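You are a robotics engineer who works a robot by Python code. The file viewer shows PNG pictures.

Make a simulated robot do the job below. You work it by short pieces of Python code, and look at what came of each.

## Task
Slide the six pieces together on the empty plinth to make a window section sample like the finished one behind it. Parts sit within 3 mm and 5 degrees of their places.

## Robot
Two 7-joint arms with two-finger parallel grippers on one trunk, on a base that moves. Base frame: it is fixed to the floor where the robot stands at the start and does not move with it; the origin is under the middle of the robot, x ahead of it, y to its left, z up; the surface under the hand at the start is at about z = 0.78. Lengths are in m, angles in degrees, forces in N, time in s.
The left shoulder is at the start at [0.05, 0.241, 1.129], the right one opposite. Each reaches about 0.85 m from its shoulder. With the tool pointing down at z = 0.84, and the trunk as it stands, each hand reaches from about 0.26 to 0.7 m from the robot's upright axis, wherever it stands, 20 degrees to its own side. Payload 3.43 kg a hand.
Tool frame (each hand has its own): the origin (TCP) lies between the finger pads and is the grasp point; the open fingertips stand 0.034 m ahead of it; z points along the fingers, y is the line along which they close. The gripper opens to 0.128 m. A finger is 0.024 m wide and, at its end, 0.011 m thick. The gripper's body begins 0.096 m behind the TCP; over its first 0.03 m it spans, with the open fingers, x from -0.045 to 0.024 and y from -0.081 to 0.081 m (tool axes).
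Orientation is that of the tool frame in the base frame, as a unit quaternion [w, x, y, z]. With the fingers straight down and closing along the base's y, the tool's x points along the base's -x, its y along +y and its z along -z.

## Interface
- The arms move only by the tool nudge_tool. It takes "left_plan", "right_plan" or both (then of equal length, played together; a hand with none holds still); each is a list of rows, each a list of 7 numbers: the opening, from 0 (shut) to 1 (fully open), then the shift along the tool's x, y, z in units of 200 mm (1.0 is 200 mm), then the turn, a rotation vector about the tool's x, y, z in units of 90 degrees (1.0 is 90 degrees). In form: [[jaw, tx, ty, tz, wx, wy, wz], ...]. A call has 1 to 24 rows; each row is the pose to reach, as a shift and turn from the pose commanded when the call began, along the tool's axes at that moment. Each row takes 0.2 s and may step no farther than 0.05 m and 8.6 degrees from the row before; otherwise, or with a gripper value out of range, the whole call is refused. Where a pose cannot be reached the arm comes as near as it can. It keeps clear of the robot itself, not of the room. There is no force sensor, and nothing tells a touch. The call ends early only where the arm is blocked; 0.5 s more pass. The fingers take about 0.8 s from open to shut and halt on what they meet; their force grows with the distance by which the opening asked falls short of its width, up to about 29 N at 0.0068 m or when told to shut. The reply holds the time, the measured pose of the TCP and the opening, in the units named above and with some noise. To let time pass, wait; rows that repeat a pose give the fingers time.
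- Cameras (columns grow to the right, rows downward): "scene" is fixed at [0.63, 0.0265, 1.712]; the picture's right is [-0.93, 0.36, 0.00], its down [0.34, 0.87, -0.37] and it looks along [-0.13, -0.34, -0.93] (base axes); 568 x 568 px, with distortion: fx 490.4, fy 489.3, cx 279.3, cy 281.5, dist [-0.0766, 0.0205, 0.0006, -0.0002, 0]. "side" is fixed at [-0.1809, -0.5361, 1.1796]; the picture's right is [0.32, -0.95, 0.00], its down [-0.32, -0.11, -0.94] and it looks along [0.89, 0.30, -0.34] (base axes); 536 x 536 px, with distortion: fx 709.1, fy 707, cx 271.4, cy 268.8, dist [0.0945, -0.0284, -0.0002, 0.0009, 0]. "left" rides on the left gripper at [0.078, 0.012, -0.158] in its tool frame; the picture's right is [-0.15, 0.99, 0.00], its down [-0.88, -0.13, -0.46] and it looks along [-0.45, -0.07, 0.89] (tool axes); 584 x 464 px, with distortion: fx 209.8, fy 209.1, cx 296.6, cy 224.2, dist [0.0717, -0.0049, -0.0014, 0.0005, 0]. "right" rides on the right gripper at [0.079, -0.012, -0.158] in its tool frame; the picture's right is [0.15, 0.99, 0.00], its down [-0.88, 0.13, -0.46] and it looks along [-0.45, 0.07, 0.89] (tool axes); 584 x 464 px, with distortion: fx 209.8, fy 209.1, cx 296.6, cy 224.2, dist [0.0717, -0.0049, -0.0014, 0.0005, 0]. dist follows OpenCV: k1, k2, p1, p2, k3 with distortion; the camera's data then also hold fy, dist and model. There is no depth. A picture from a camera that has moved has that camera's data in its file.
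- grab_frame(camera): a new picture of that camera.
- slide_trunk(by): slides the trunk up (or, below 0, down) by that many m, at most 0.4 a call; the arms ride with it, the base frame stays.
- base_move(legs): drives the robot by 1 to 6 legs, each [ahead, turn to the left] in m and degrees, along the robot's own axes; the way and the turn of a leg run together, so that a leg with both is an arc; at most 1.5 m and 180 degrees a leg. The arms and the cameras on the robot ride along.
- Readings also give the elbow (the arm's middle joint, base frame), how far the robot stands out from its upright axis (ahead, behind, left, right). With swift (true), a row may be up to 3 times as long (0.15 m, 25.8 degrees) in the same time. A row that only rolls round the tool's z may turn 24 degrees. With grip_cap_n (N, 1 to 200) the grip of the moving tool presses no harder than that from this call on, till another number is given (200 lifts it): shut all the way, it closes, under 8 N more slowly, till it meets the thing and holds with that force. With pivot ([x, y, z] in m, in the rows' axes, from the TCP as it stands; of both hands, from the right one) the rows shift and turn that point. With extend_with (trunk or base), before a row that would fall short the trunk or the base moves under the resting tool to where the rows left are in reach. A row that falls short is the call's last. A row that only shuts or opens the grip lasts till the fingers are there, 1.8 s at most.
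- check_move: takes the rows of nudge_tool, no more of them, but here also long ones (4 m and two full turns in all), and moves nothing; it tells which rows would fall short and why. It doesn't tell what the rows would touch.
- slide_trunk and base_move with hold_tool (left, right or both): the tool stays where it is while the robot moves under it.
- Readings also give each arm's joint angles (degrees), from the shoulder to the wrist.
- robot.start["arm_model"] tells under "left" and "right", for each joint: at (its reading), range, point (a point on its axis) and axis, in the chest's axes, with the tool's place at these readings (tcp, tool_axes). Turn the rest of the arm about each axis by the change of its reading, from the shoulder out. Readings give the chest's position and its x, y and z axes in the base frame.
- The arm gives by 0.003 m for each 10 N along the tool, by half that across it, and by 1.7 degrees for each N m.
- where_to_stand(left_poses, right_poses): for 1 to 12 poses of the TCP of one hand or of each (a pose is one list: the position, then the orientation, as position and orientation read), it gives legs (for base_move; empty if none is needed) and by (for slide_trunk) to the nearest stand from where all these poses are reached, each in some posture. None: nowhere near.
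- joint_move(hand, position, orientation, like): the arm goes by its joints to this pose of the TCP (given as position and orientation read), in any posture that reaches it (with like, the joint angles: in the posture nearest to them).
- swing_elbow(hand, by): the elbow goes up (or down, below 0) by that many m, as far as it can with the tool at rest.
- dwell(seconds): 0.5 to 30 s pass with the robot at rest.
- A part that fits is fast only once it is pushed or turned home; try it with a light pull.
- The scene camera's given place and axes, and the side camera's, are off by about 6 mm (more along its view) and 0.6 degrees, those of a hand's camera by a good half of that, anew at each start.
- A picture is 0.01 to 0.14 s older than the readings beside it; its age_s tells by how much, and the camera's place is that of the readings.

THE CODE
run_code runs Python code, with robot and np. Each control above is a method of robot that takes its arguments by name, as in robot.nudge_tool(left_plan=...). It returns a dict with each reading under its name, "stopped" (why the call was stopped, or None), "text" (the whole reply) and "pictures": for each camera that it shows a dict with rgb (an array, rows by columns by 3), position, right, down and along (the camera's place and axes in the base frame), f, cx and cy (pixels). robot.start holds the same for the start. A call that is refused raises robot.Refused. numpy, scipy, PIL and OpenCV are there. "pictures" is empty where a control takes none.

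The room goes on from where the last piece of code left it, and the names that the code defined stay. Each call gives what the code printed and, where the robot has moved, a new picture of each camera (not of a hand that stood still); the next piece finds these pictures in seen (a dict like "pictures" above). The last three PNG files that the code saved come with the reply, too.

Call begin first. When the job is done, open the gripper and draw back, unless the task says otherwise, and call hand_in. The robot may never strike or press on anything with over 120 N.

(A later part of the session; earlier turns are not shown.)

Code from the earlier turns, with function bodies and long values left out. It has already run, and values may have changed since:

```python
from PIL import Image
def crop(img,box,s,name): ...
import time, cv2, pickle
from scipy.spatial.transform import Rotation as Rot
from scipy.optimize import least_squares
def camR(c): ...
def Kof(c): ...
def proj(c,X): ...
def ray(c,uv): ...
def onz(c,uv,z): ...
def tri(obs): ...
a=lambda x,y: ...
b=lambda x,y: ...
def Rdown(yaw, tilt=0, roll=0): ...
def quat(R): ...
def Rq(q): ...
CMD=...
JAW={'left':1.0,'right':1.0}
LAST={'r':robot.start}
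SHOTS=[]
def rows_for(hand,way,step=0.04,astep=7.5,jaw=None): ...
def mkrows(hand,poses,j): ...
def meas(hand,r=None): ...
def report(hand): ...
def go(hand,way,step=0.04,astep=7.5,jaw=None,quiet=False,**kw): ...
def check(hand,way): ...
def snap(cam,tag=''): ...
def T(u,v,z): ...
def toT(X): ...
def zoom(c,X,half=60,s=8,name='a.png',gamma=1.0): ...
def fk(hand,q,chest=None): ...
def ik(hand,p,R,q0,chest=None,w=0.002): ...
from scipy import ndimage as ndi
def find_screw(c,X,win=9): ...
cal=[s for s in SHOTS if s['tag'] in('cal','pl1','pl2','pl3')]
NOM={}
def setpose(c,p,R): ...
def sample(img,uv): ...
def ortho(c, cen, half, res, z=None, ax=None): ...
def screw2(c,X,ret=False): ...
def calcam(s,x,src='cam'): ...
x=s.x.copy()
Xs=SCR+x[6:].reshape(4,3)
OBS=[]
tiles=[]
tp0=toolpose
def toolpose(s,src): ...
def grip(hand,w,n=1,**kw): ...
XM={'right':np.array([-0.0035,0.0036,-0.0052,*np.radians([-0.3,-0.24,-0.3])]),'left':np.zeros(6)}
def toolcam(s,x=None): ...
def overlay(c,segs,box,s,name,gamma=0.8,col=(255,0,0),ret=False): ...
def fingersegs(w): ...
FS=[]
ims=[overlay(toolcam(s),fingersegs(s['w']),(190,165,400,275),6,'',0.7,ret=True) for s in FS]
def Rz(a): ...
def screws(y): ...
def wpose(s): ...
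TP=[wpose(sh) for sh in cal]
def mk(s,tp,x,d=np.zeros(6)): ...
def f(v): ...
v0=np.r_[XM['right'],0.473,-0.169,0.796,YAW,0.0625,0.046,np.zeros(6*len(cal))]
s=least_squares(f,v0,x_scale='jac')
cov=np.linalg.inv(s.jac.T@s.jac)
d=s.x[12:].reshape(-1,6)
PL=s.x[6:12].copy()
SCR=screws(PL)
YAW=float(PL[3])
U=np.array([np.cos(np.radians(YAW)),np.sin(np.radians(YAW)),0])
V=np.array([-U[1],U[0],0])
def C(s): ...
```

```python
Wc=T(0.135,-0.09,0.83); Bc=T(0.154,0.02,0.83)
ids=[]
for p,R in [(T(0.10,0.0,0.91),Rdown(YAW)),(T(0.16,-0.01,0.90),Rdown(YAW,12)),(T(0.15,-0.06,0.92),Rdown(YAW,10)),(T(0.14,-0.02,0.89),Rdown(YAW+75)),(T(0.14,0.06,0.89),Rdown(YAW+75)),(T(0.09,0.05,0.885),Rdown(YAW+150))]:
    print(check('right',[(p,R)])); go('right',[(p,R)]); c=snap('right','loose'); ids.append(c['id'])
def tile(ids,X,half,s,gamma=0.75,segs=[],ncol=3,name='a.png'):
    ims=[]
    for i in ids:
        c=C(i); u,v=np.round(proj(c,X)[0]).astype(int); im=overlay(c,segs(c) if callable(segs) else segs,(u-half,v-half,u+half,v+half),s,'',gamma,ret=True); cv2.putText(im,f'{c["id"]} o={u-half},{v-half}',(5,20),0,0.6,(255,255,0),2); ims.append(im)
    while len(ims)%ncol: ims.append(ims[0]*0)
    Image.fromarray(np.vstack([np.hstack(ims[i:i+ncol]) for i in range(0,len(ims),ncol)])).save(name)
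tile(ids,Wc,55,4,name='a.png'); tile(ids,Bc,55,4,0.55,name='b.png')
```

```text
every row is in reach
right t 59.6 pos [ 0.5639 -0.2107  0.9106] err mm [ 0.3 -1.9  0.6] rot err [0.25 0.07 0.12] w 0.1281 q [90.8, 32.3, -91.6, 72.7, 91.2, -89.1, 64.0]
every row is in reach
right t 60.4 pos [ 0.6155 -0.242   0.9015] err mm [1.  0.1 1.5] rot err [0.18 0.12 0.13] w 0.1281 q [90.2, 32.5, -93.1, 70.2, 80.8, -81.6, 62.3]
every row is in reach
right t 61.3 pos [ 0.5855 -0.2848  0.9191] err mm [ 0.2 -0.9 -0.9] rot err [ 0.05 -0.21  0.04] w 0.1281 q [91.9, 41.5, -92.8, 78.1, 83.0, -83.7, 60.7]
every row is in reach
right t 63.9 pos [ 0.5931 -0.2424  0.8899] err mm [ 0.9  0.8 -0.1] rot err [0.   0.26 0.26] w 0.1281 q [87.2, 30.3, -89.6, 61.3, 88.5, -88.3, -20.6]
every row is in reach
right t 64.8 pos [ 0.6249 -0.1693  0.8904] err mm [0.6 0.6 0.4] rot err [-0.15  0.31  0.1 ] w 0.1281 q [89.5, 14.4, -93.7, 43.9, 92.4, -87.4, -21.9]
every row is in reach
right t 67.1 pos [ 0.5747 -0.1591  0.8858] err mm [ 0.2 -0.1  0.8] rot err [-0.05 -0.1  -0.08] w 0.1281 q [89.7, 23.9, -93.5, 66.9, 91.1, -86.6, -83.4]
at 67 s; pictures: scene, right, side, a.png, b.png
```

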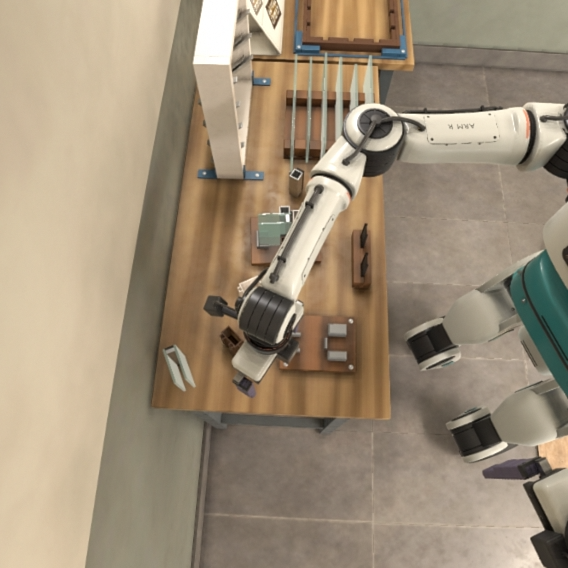

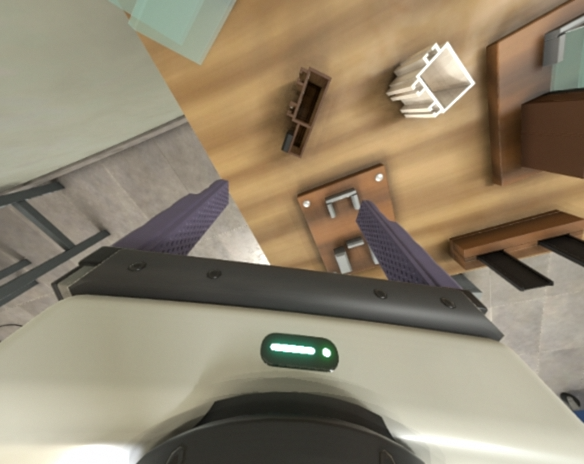

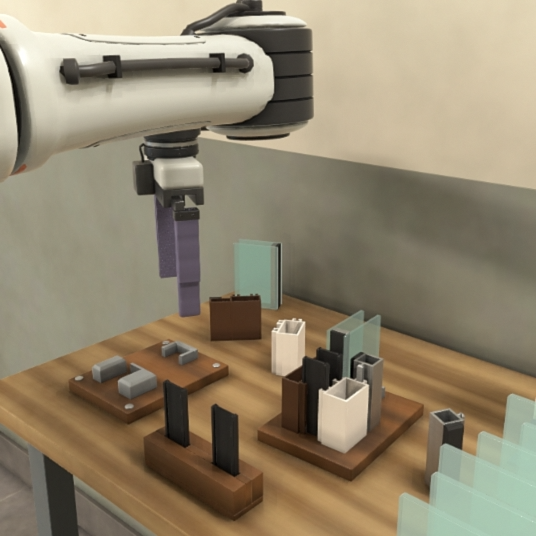

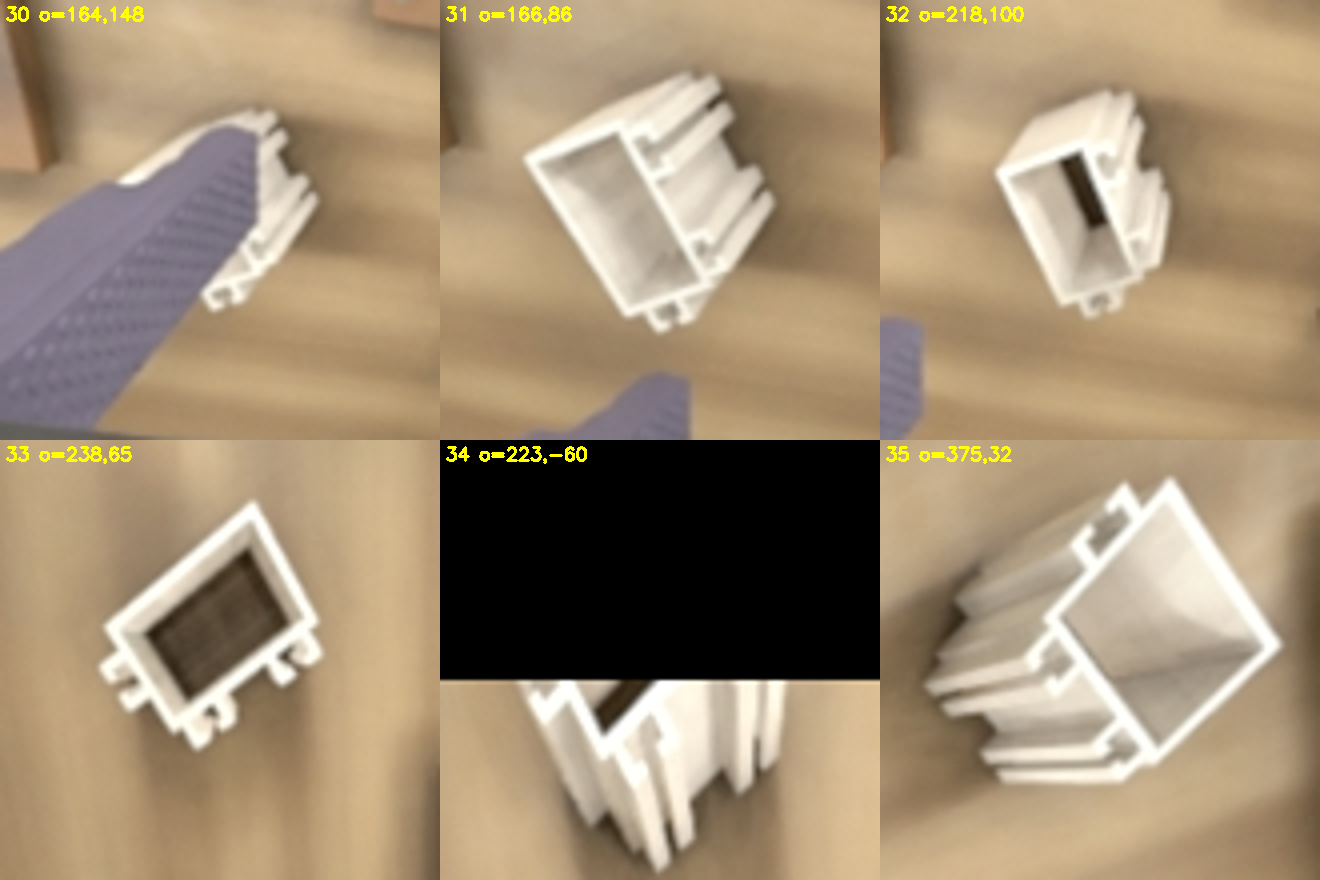

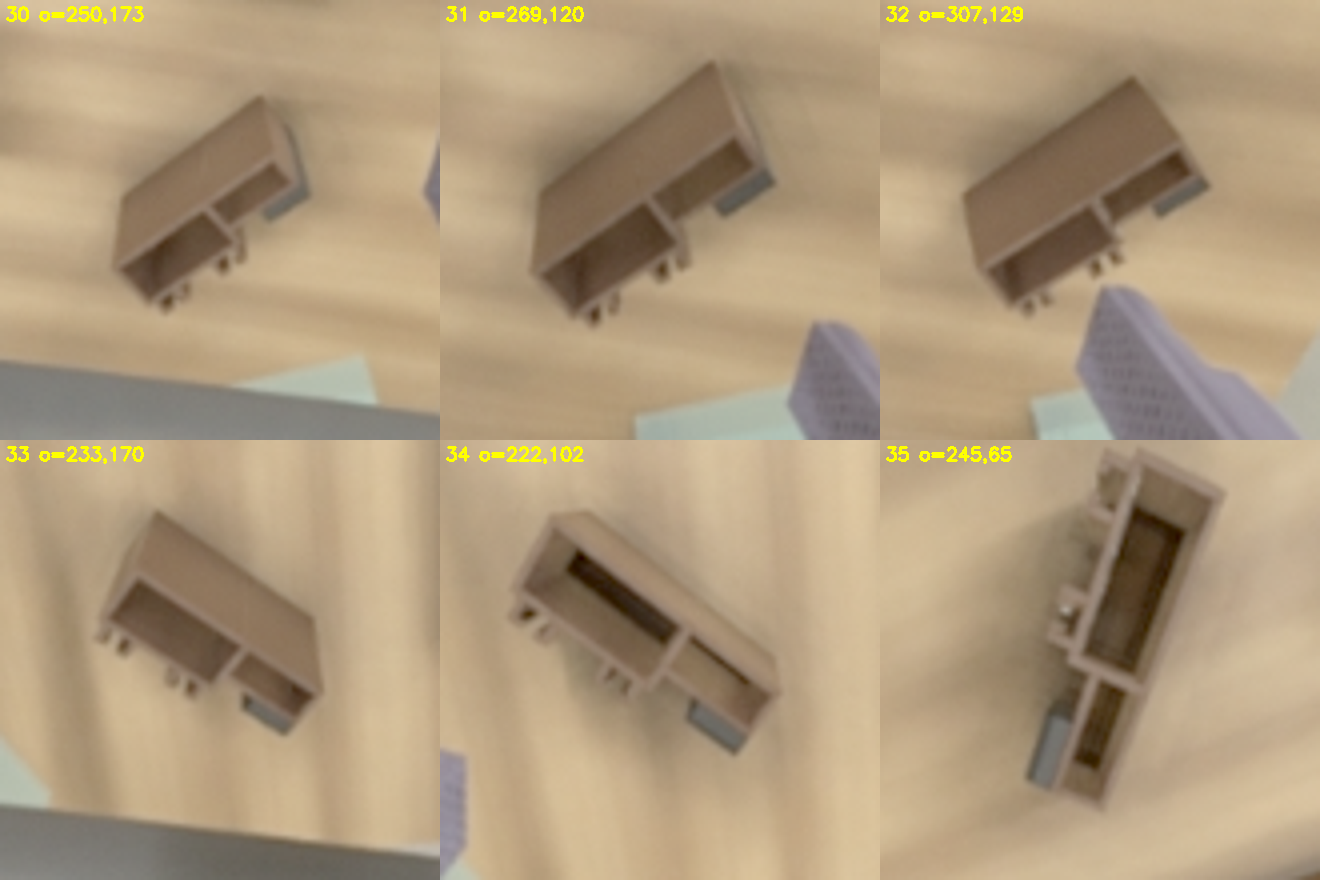

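```python
def px(o,s,off=(0,0)): return lambda x,y:(o[0]+(x-off[0]+.5)/s-.5,o[1]+(y-off[1]+.5)/s-.5)
p31=px((166,86),4,(440,0));p33=px((238,65),4,(0,440));p35=px((375,32),4,(880,440))
WP=[]
for a,b,c in [((526,158),(253,502),(1281,643)),((622,120),(318,620),(1155,764)),((711,288),(176,732),(1046,620)),((627,318),(105,627),(1171,479))]:
    X,e=tri([(C(31),p31(*a)),(C(33),p33(*b)),(C(35),p35(*c))]); WP.append(toT(X)); print(toT(X),e)
WP=np.array(WP); print(np.linalg.norm(WP-np.roll(WP,1,0),axis=1),np.degrees(np.arctan2(*(WP[3]+WP[2]-WP[0]-WP[1])[[1,0]])),WP.mean(0))
p31=px((269,120),4,(440,0));p33=px((233,170),4,(0,440));p35=px((245,65),4,(880,440))
BP=[]
for a,b,c in [((530,272),(137,572),(1226,492)),((575,319),(102,623),(1136,450)),((759,159),(323,693),(1104,810))]:
    X,e=tri([(C(31),p31(*a)),(C(33),p33(*b)),(C(35),p35(*c))]); BP.append(toT(X)); print(toT(X),e)
BP=np.array(BP); print(np.linalg.norm(BP-BP[0],axis=1),np.degrees(np.arctan2(*(BP[2]-BP[0])[[1,0]])))
def orthogrid(c,cen,yaw,half,res=0.0001,gamma=0.8,grid=0.005):
    a=Rz(YAW+yaw)@[1,0,0]; b=Rz(YAW+yaw)@[0,1,0]
    im,G=ortho(c,cen,half,res,ax=(a,-b)); im=(255*(im/255.)**gamma).astype(np.uint8); n=im.shape[0]
    for k in range(-int(half/grid),int(half/grid)+1):
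        p=int(round((n-1)/2+k*grid/res))
        for j in range(-int(half/grid),int(half/grid)+1):
            q=int(round((n-1)/2+j*grid/res)); cv2.circle(im,(p,q),1,(255,0,0) if k and j else (0,0,255),-1)
    return im
yw=np.degrees(np.arctan2(*(WP[3]+WP[2]-WP[0]-WP[1])[[1,0]]))
Image.fromarray(np.hstack([orthogrid(C(i),T(*WP.mean(0)),yw,0.032,gamma=1.5) for i in(33,35)])).save('a.png')
yb=np.degrees(np.arctan2(*(BP[2]-BP[0])[[1,0]]))
Image.fromarray(np.vstack([orthogrid(C(i),T(*(BP[0]+BP[2])/2),yb,0.045,gamma=0.5)[350:800] for i in(34,35)])).save('b.png')
Image.fromarray(np.vstack([orthogrid(C(i),T(0,0,0.806),0,0.075,0.000125,gamma=0.8)[250:950] for i in(8,13)])).save('c.png')
```

```text
[ 0.1246 -0.1183  0.8352] [array([-0.8,  0.3]), array([ 0.1, -0. ]), array([-1.3,  0.7])]
[ 0.1123 -0.0955  0.8354] [array([-1. , -0.1]), array([0. , 0.3]), array([-0.9,  0.3])]
[ 0.1471 -0.0768  0.8368] [array([-0.2,  0. ]), array([-0.1,  0. ]), array([-0.2,  0.2])]
[ 0.1597 -0.0995  0.8358] [array([-0.4,  0.1]), array([0.1, 0.1]), array([-0.7,  0.3])]
[0.0398 0.0259 0.0396 0.0259] 28.175090499091024 [ 0.1359 -0.0975  0.8358]
[ 0.1724 -0.0141  0.836 ] [array([-0. ,  0.7]), array([ 0.1, -0.6]), array([-0.5,  1. ])]
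[0.1855 0.0006 0.8356] [array([-0.3,  0.4]), array([-0.2, -0.3]), array([-0.4,  1.2])]
[0.1259 0.0316 0.8419] [array([-4.8, -3.2]), array([-0.8,  3.4]), array([-1.7,  0.3])]
[0.     0.0197 0.0655] 135.495316997851
at 67 s; pictures: a.png, b.png, c.png
```

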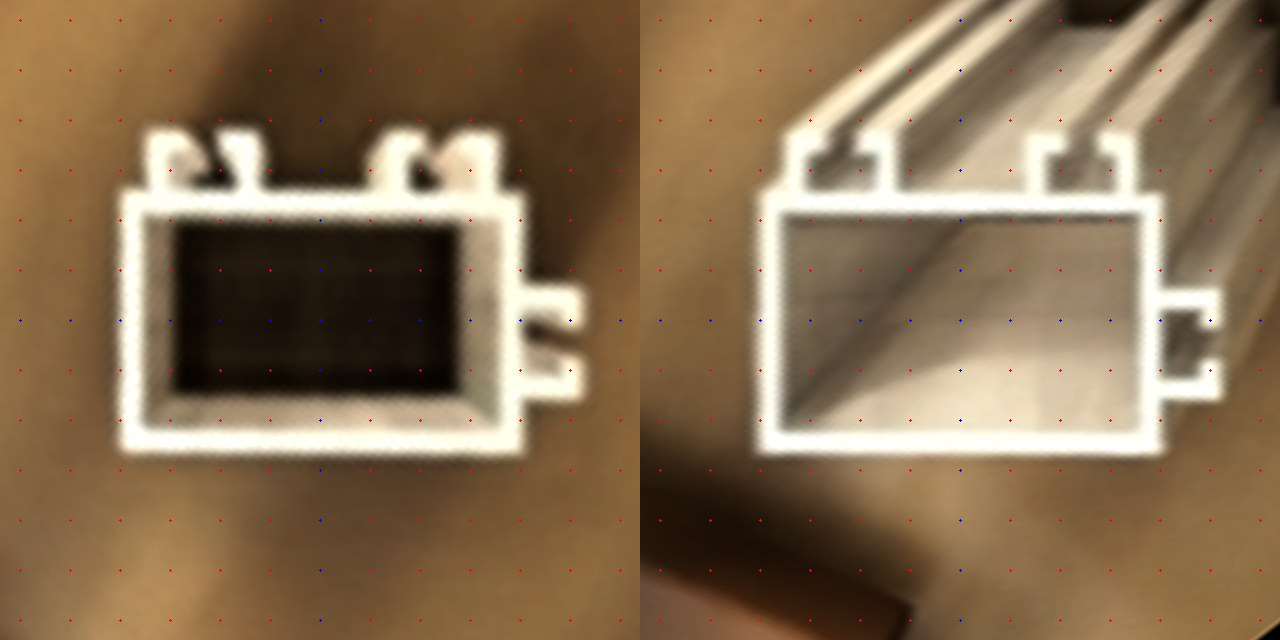

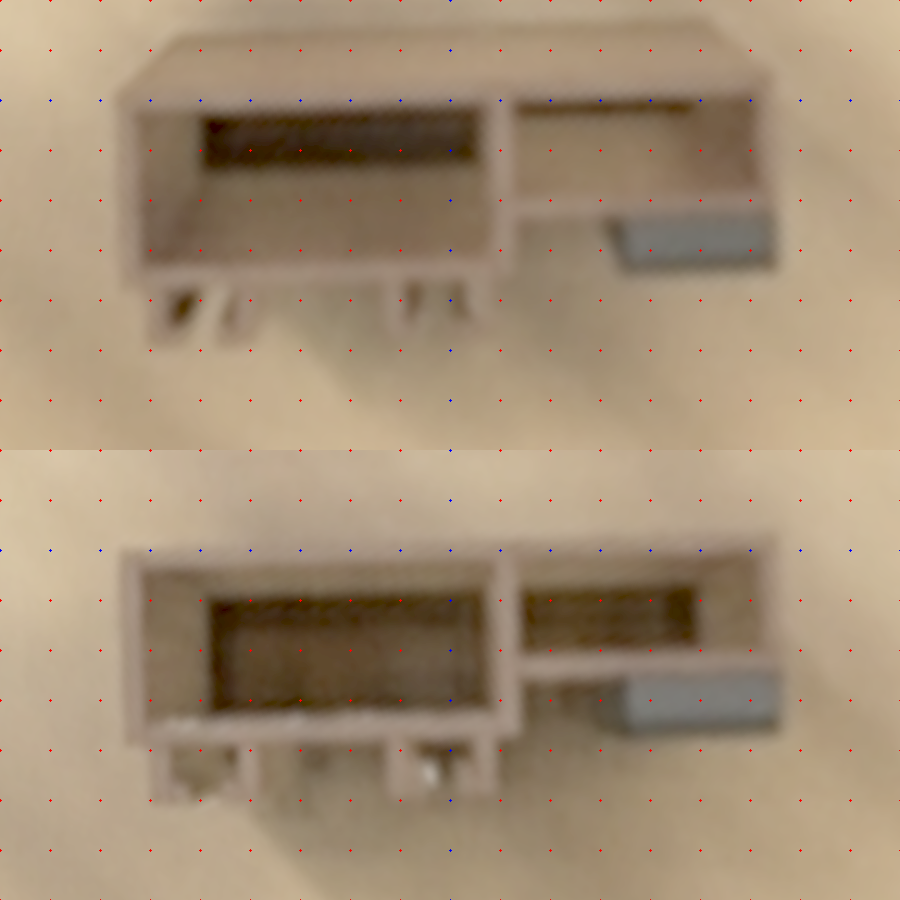

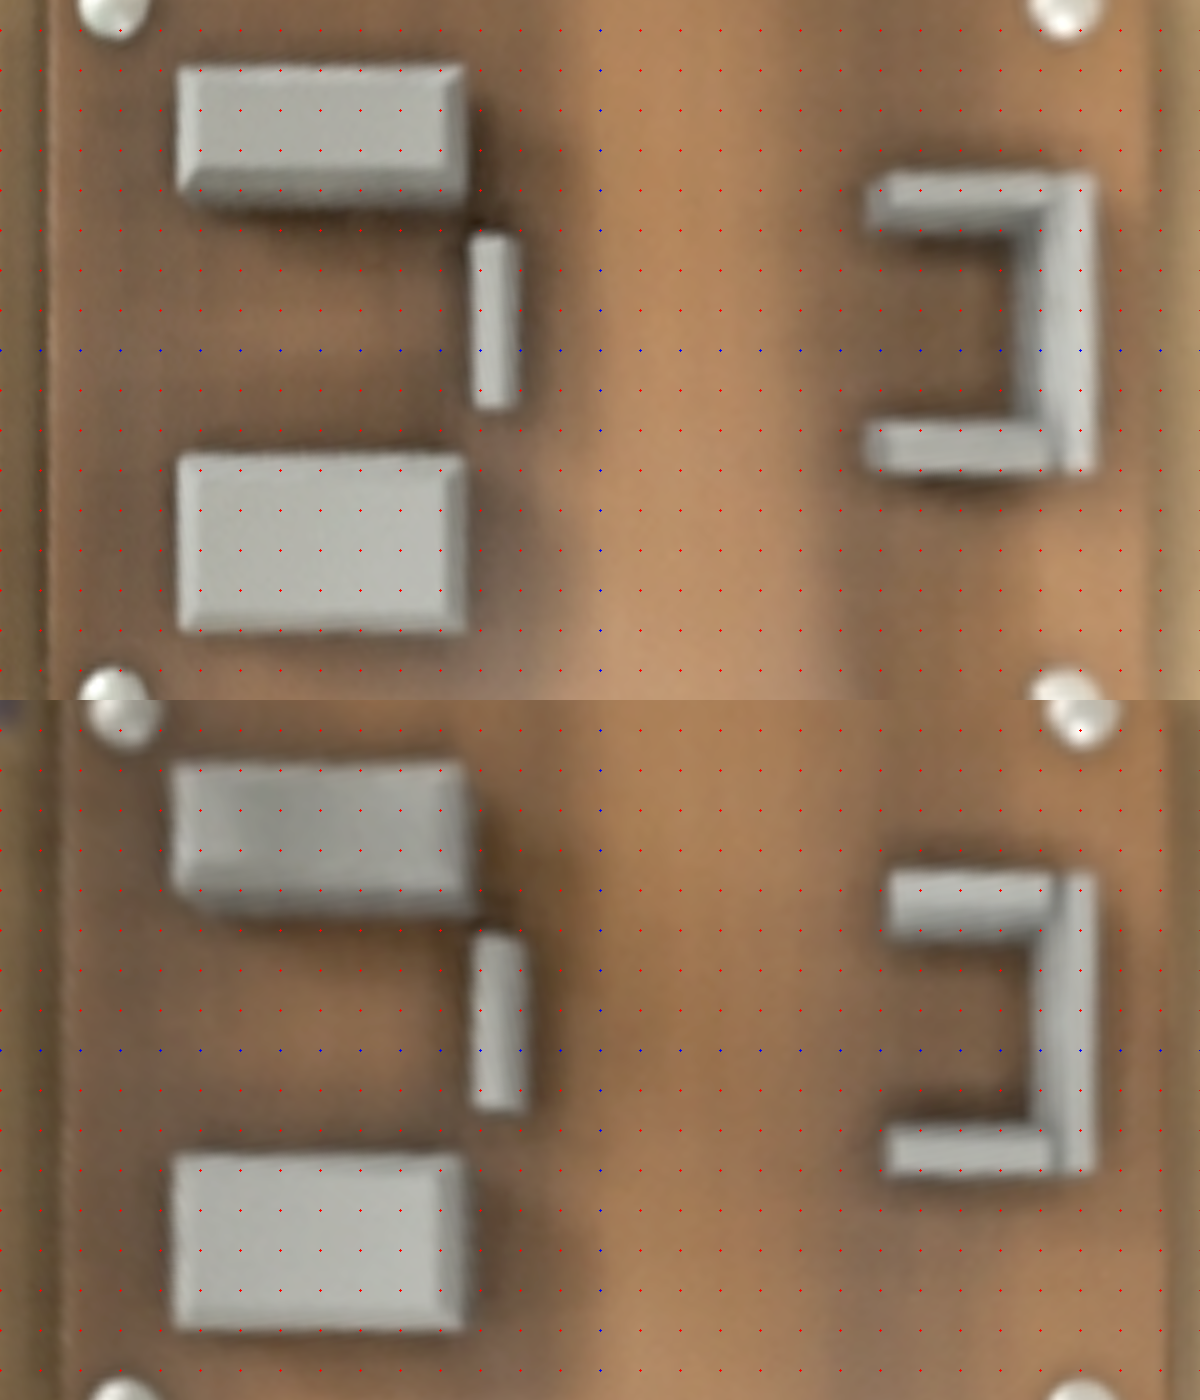

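```python
go('right',[(T(0.05,0.03,0.93),Rdown(YAW+90))],quiet=True)
sid=[];bid=[]
for p,R in [(T(-0.08,-0.09,0.93),Rdown(YAW+90)),(T(-0.07,-0.15,0.925),Rdown(YAW+90)),(T(-0.05,-0.14,0.925),Rdown(YAW+45)),(T(-0.02,-0.15,0.925),Rdown(YAW)),(T(-0.02,-0.21,0.925),Rdown(YAW)),(T(-0.04,-0.18,0.925),Rdown(YAW,20))]:
    ch=check('right',[(p,R)]); print(ch)
    if 'every row' not in ch: continue
    go('right',[(p,R)]); c=snap('right','strips'); sid.append(c['id'])
tile(sid,T(-0.08,-0.18,0.85),75,3,0.6,name='a.png')
print(toT(LAST['r']['right_elbow']))
```

```text
every row is in reach
right t 70.6 pos [ 0.3642 -0.2184  0.9299] err mm [ 1.6  0.6 -0.1] rot err [ 0.25 -0.38 -0.16] w 0.1281 q [95.8, 57.2, -90.7, 125.6, 94.6, -91.2, 2.2]
every row is in reach
right t 71.5 pos [ 0.3476 -0.2784  0.924 ] err mm [-0.1 -0.4 -1. ] rot err [ 0.38 -0.16 -0.  ] w 0.1281 q [94.4, 69.8, -90.2, 128.7, 93.6, -91.7, -7.4]
every row is in reach
right t 73.0 pos [ 0.3704 -0.2776  0.9246] err mm [ 0.4 -0.8 -0.4] rot err [-0.02  0.11 -0.02] w 0.1281 q [96.7, 66.5, -92.4, 123.6, 94.3, -91.7, 35.8]
every row is in reach
right t 74.7 pos [ 0.3945 -0.2972  0.9248] err mm [ 1.   0.8 -0.2] rot err [-0.    0.    0.01] w 0.1281 q [96.1, 66.8, -92.8, 117.9, 93.5, -91.4, 74.8]
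every row is in reach
right t 75.6 pos [ 0.3695 -0.3528  0.9244] err mm [ 0.1  0.2 -0.6] rot err [0.14 0.09 0.12] w 0.1281 q [95.6, 77.9, -91.6, 120.1, 93.0, -92.6, 65.7]
every row is in reach
right t 76.6 pos [ 0.3632 -0.3181  0.9239] err mm [ 0.1 -0.6 -1.1] rot err [-0.2  -0.21 -0.05] w 0.1281 q [93.9, 78.7, -92.1, 140.8, 71.6, -89.2, 85.9]
[-0.1632 -0.4813  1.146 ]
at 77 s; pictures: scene, right, side, a.png
```

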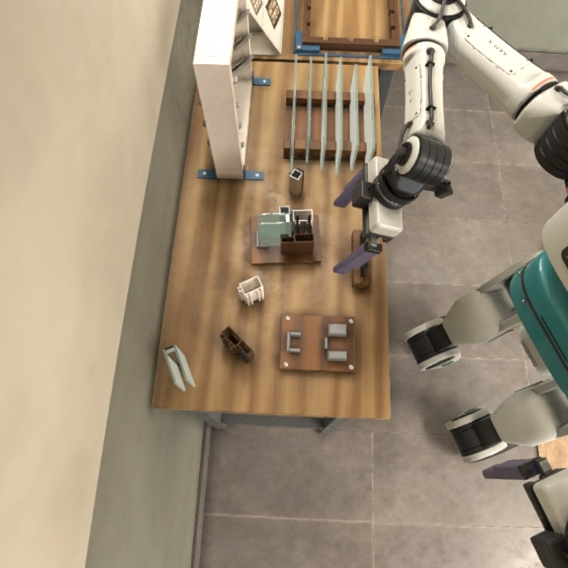

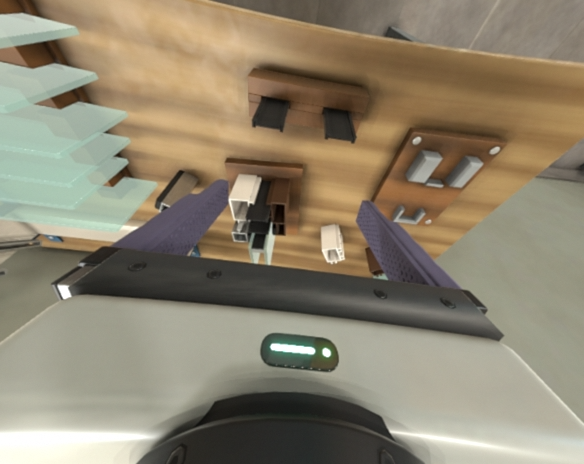

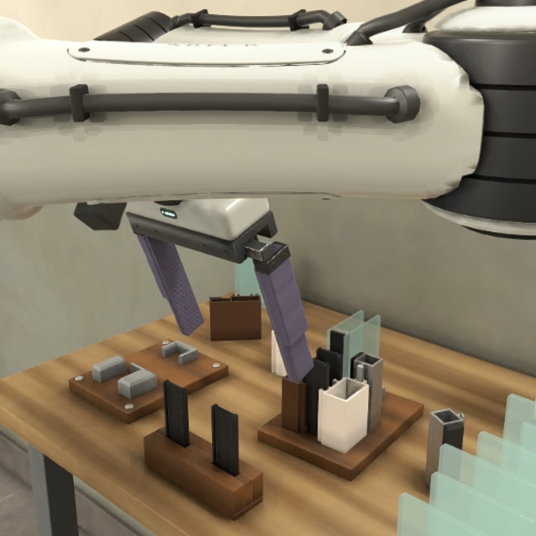

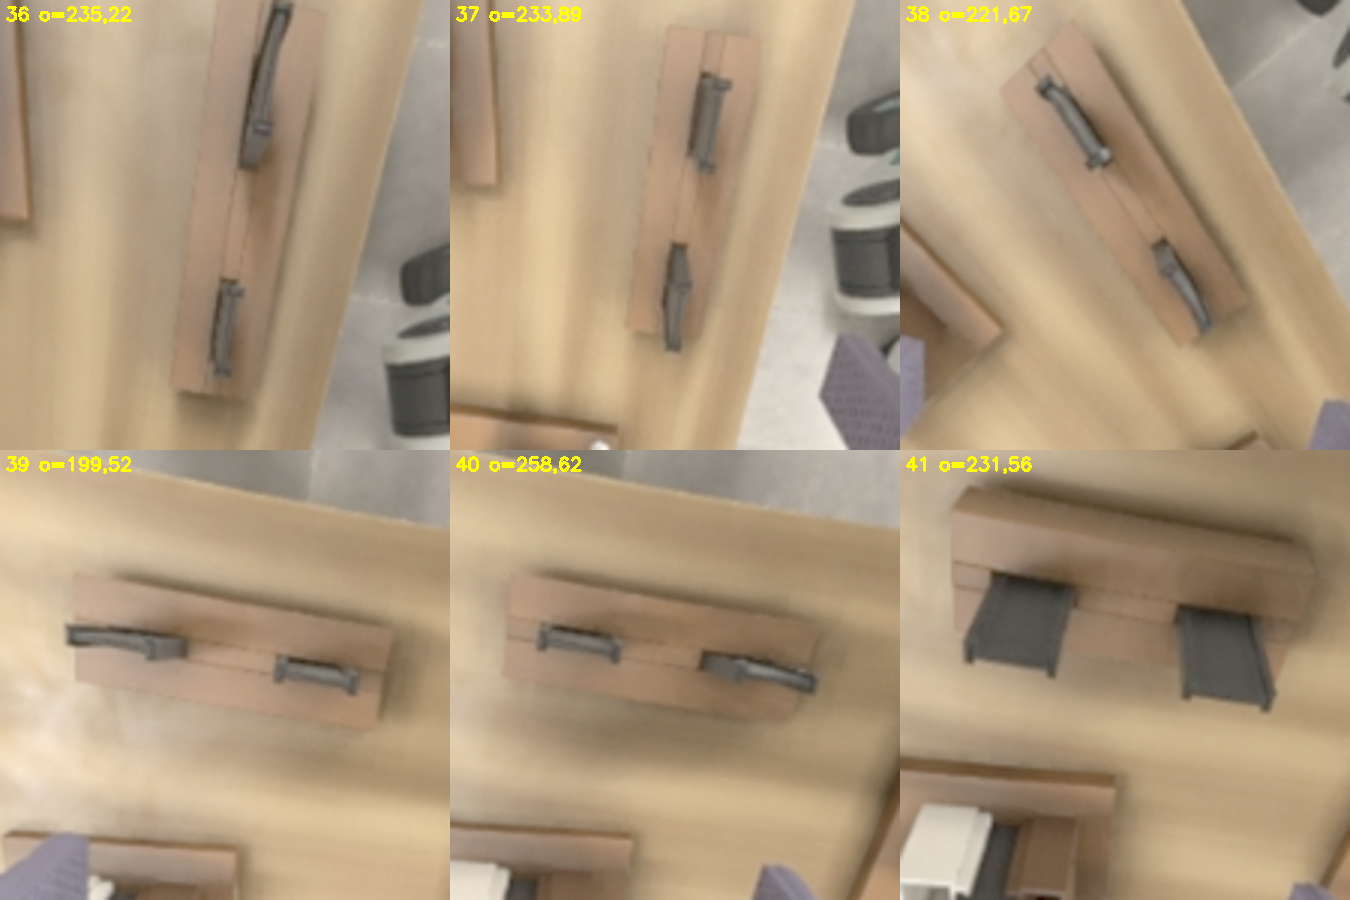

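```python
# height of the panes in the rack
for pa,pb in [((291.5,160),(520,396))]: pass
c41=C(41);c1=C(0);c2=C(1)
print(toT(tri([(C(0),(168,124)),(C(1),(137,87)) ])[0]) if False else '')
go('right',[(T(-0.0,-0.2,0.96),Rdown(YAW))],quiet=True)
bid=[]
for p,R in [(T(0.07,-0.26,0.94),Rdown(YAW+30)),(T(0.06,-0.25,0.925),Rdown(YAW+90))]:
    ch=check('right',[(p,R)]); print(ch, ik('right',p,R,LAST['r']['right_joint angles']))
tile([0,1,2,3,4,40],T(0.058,-0.346,0.84),50,4,0.7,name='a.png')
for i in (0,3,40): Image.fromarray(SHOTS[i]['rgb'][:260,:260]).resize((780,780),Image.BICUBIC).save(f's{i}.png')
Image.fromarray(np.hstack([np.array(Image.open(f's{i}.png')) for i in (0,3)])).save('b.png')
```

```text
every row is in reach (array([102.4,  74.6, -96.7,  97.8,  94. , -94.7,  16.9]), np.float64(0.0), np.float64(0.0))
every row is in reach (array([100.7,  74.9, -97.2, 100.9,  93.3, -92.5, -40.4]), np.float64(0.0), np.float64(0.0))
at 78 s; pictures: scene, right, side, s3.png, s40.png, b.png
```

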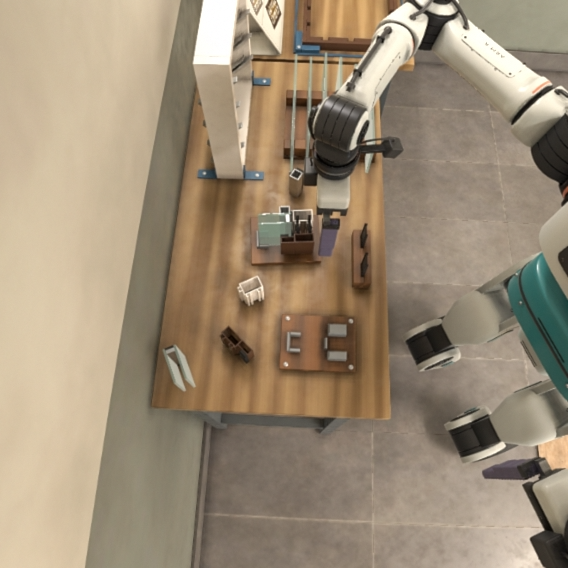

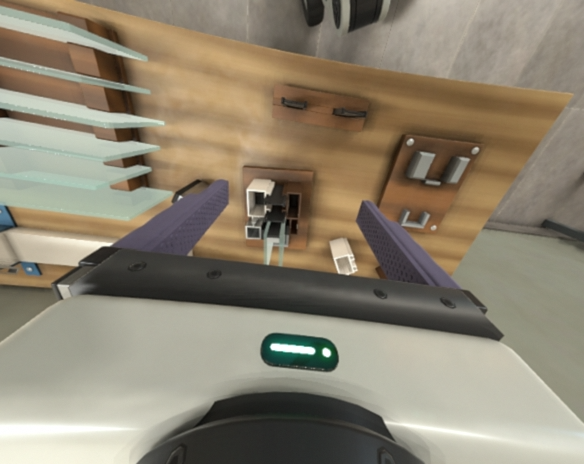

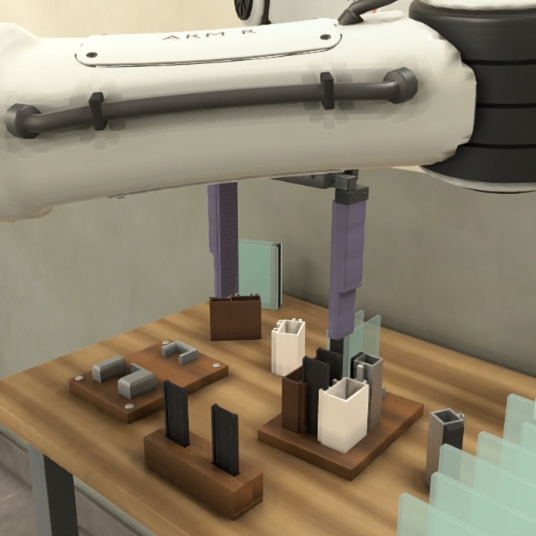

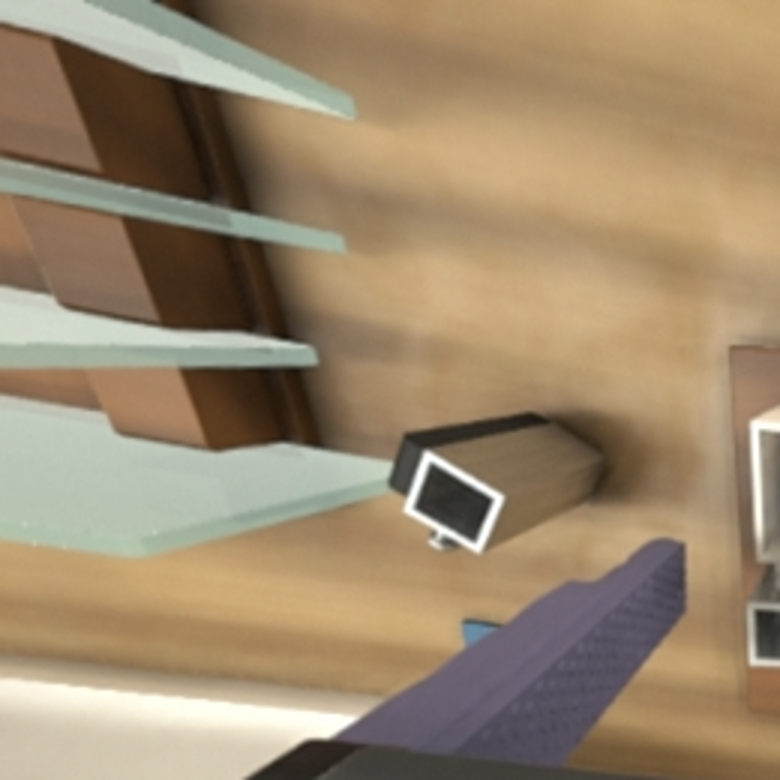

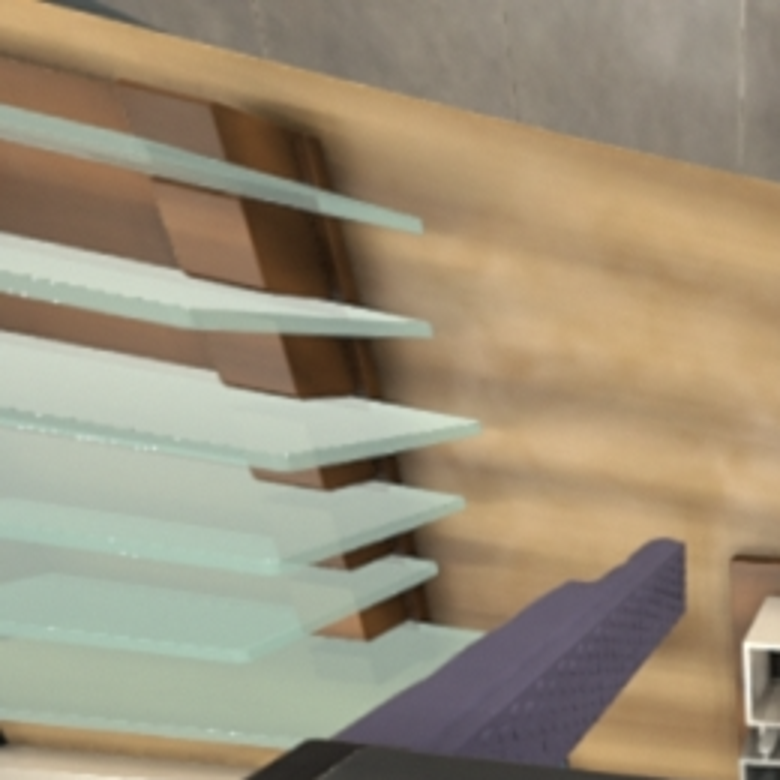

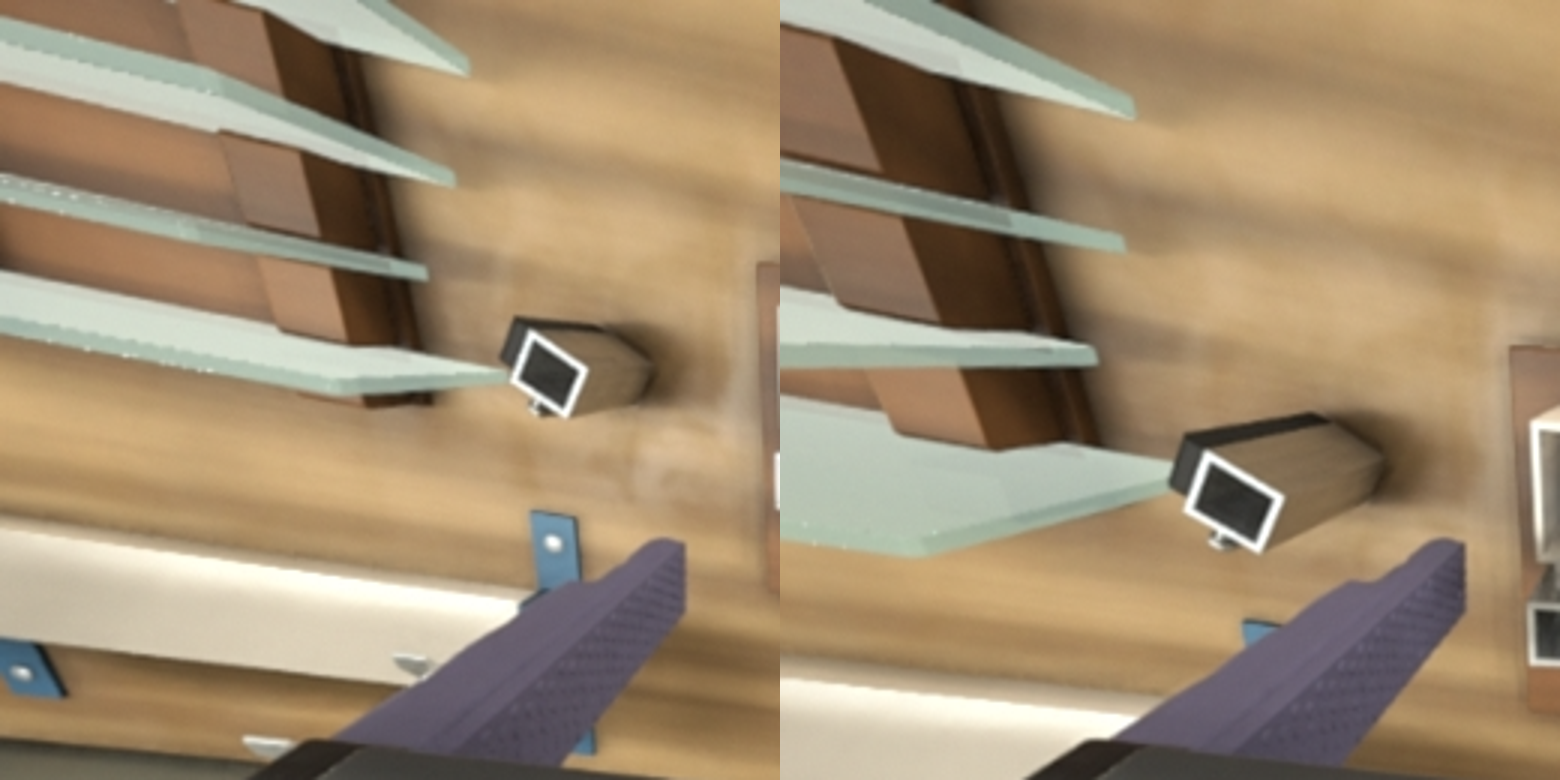

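```python
p0=px((0,0),3);p3=px((0,0),3,(780,0))
for n,a,b in [('pane top corner',(340,385),(920,545)),('bead1',(532,330),(1208,450)),('bead2',(588,370),(1284,495)),('bead3',(568,419),(1261,554)),('bead4',(510,378),(1184,511))]:
    X,e=tri([(C(0),p0(*a)),(C(3),p3(*b))]); print(n,toT(X),e)
for p,R in [(T(0.06,-0.26,0.94),Rdown(YAW+30)),(T(0.055,-0.25,0.93),Rdown(YAW+90))]:
    go('right',[(p,R)]); c=snap('right','bead'); bid.append(c['id'])
tile([0,1,2,3]+bid,T(0.058,-0.346,0.84),45,5,0.7,name='a.png')
```

```text
pane top corner [ 0.0685 -0.3958  0.8829] [array([-0.5, -0.4]), array([0.8, 0.4])]
bead1 [ 0.0444 -0.3537  0.8442] [array([-0.2, -0.2]), array([0.3, 0.2])]
bead2 [ 0.0542 -0.3358  0.8427] [array([-0.3, -0.2]), array([0.4, 0.2])]
bead3 [ 0.0726 -0.3434  0.846 ] [array([-0.1, -0.1]), array([0.2, 0.1])]
bead4 [ 0.0616 -0.3611  0.8488] [array([0.2, 0.1]), array([-0.3, -0.2])]
right t 78.9 pos [ 0.4252 -0.4302  0.9407] err mm [2.6 0.7 0.7] rot err [-0.02  0.34  0.09] w 0.1281 q [100.7, 75.2, -94.5, 99.8, 93.8, -95.6, 18.3]
right t 80.9 pos [ 0.4228 -0.4197  0.9301] err mm [0.8 0.  0.1] rot err [-0.16  0.03  0.25] w 0.1281 q [96.7, 75.5, -92.0, 102.3, 92.4, -94.0, -39.8]
at 81 s; pictures: scene, right, side, a.png
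```

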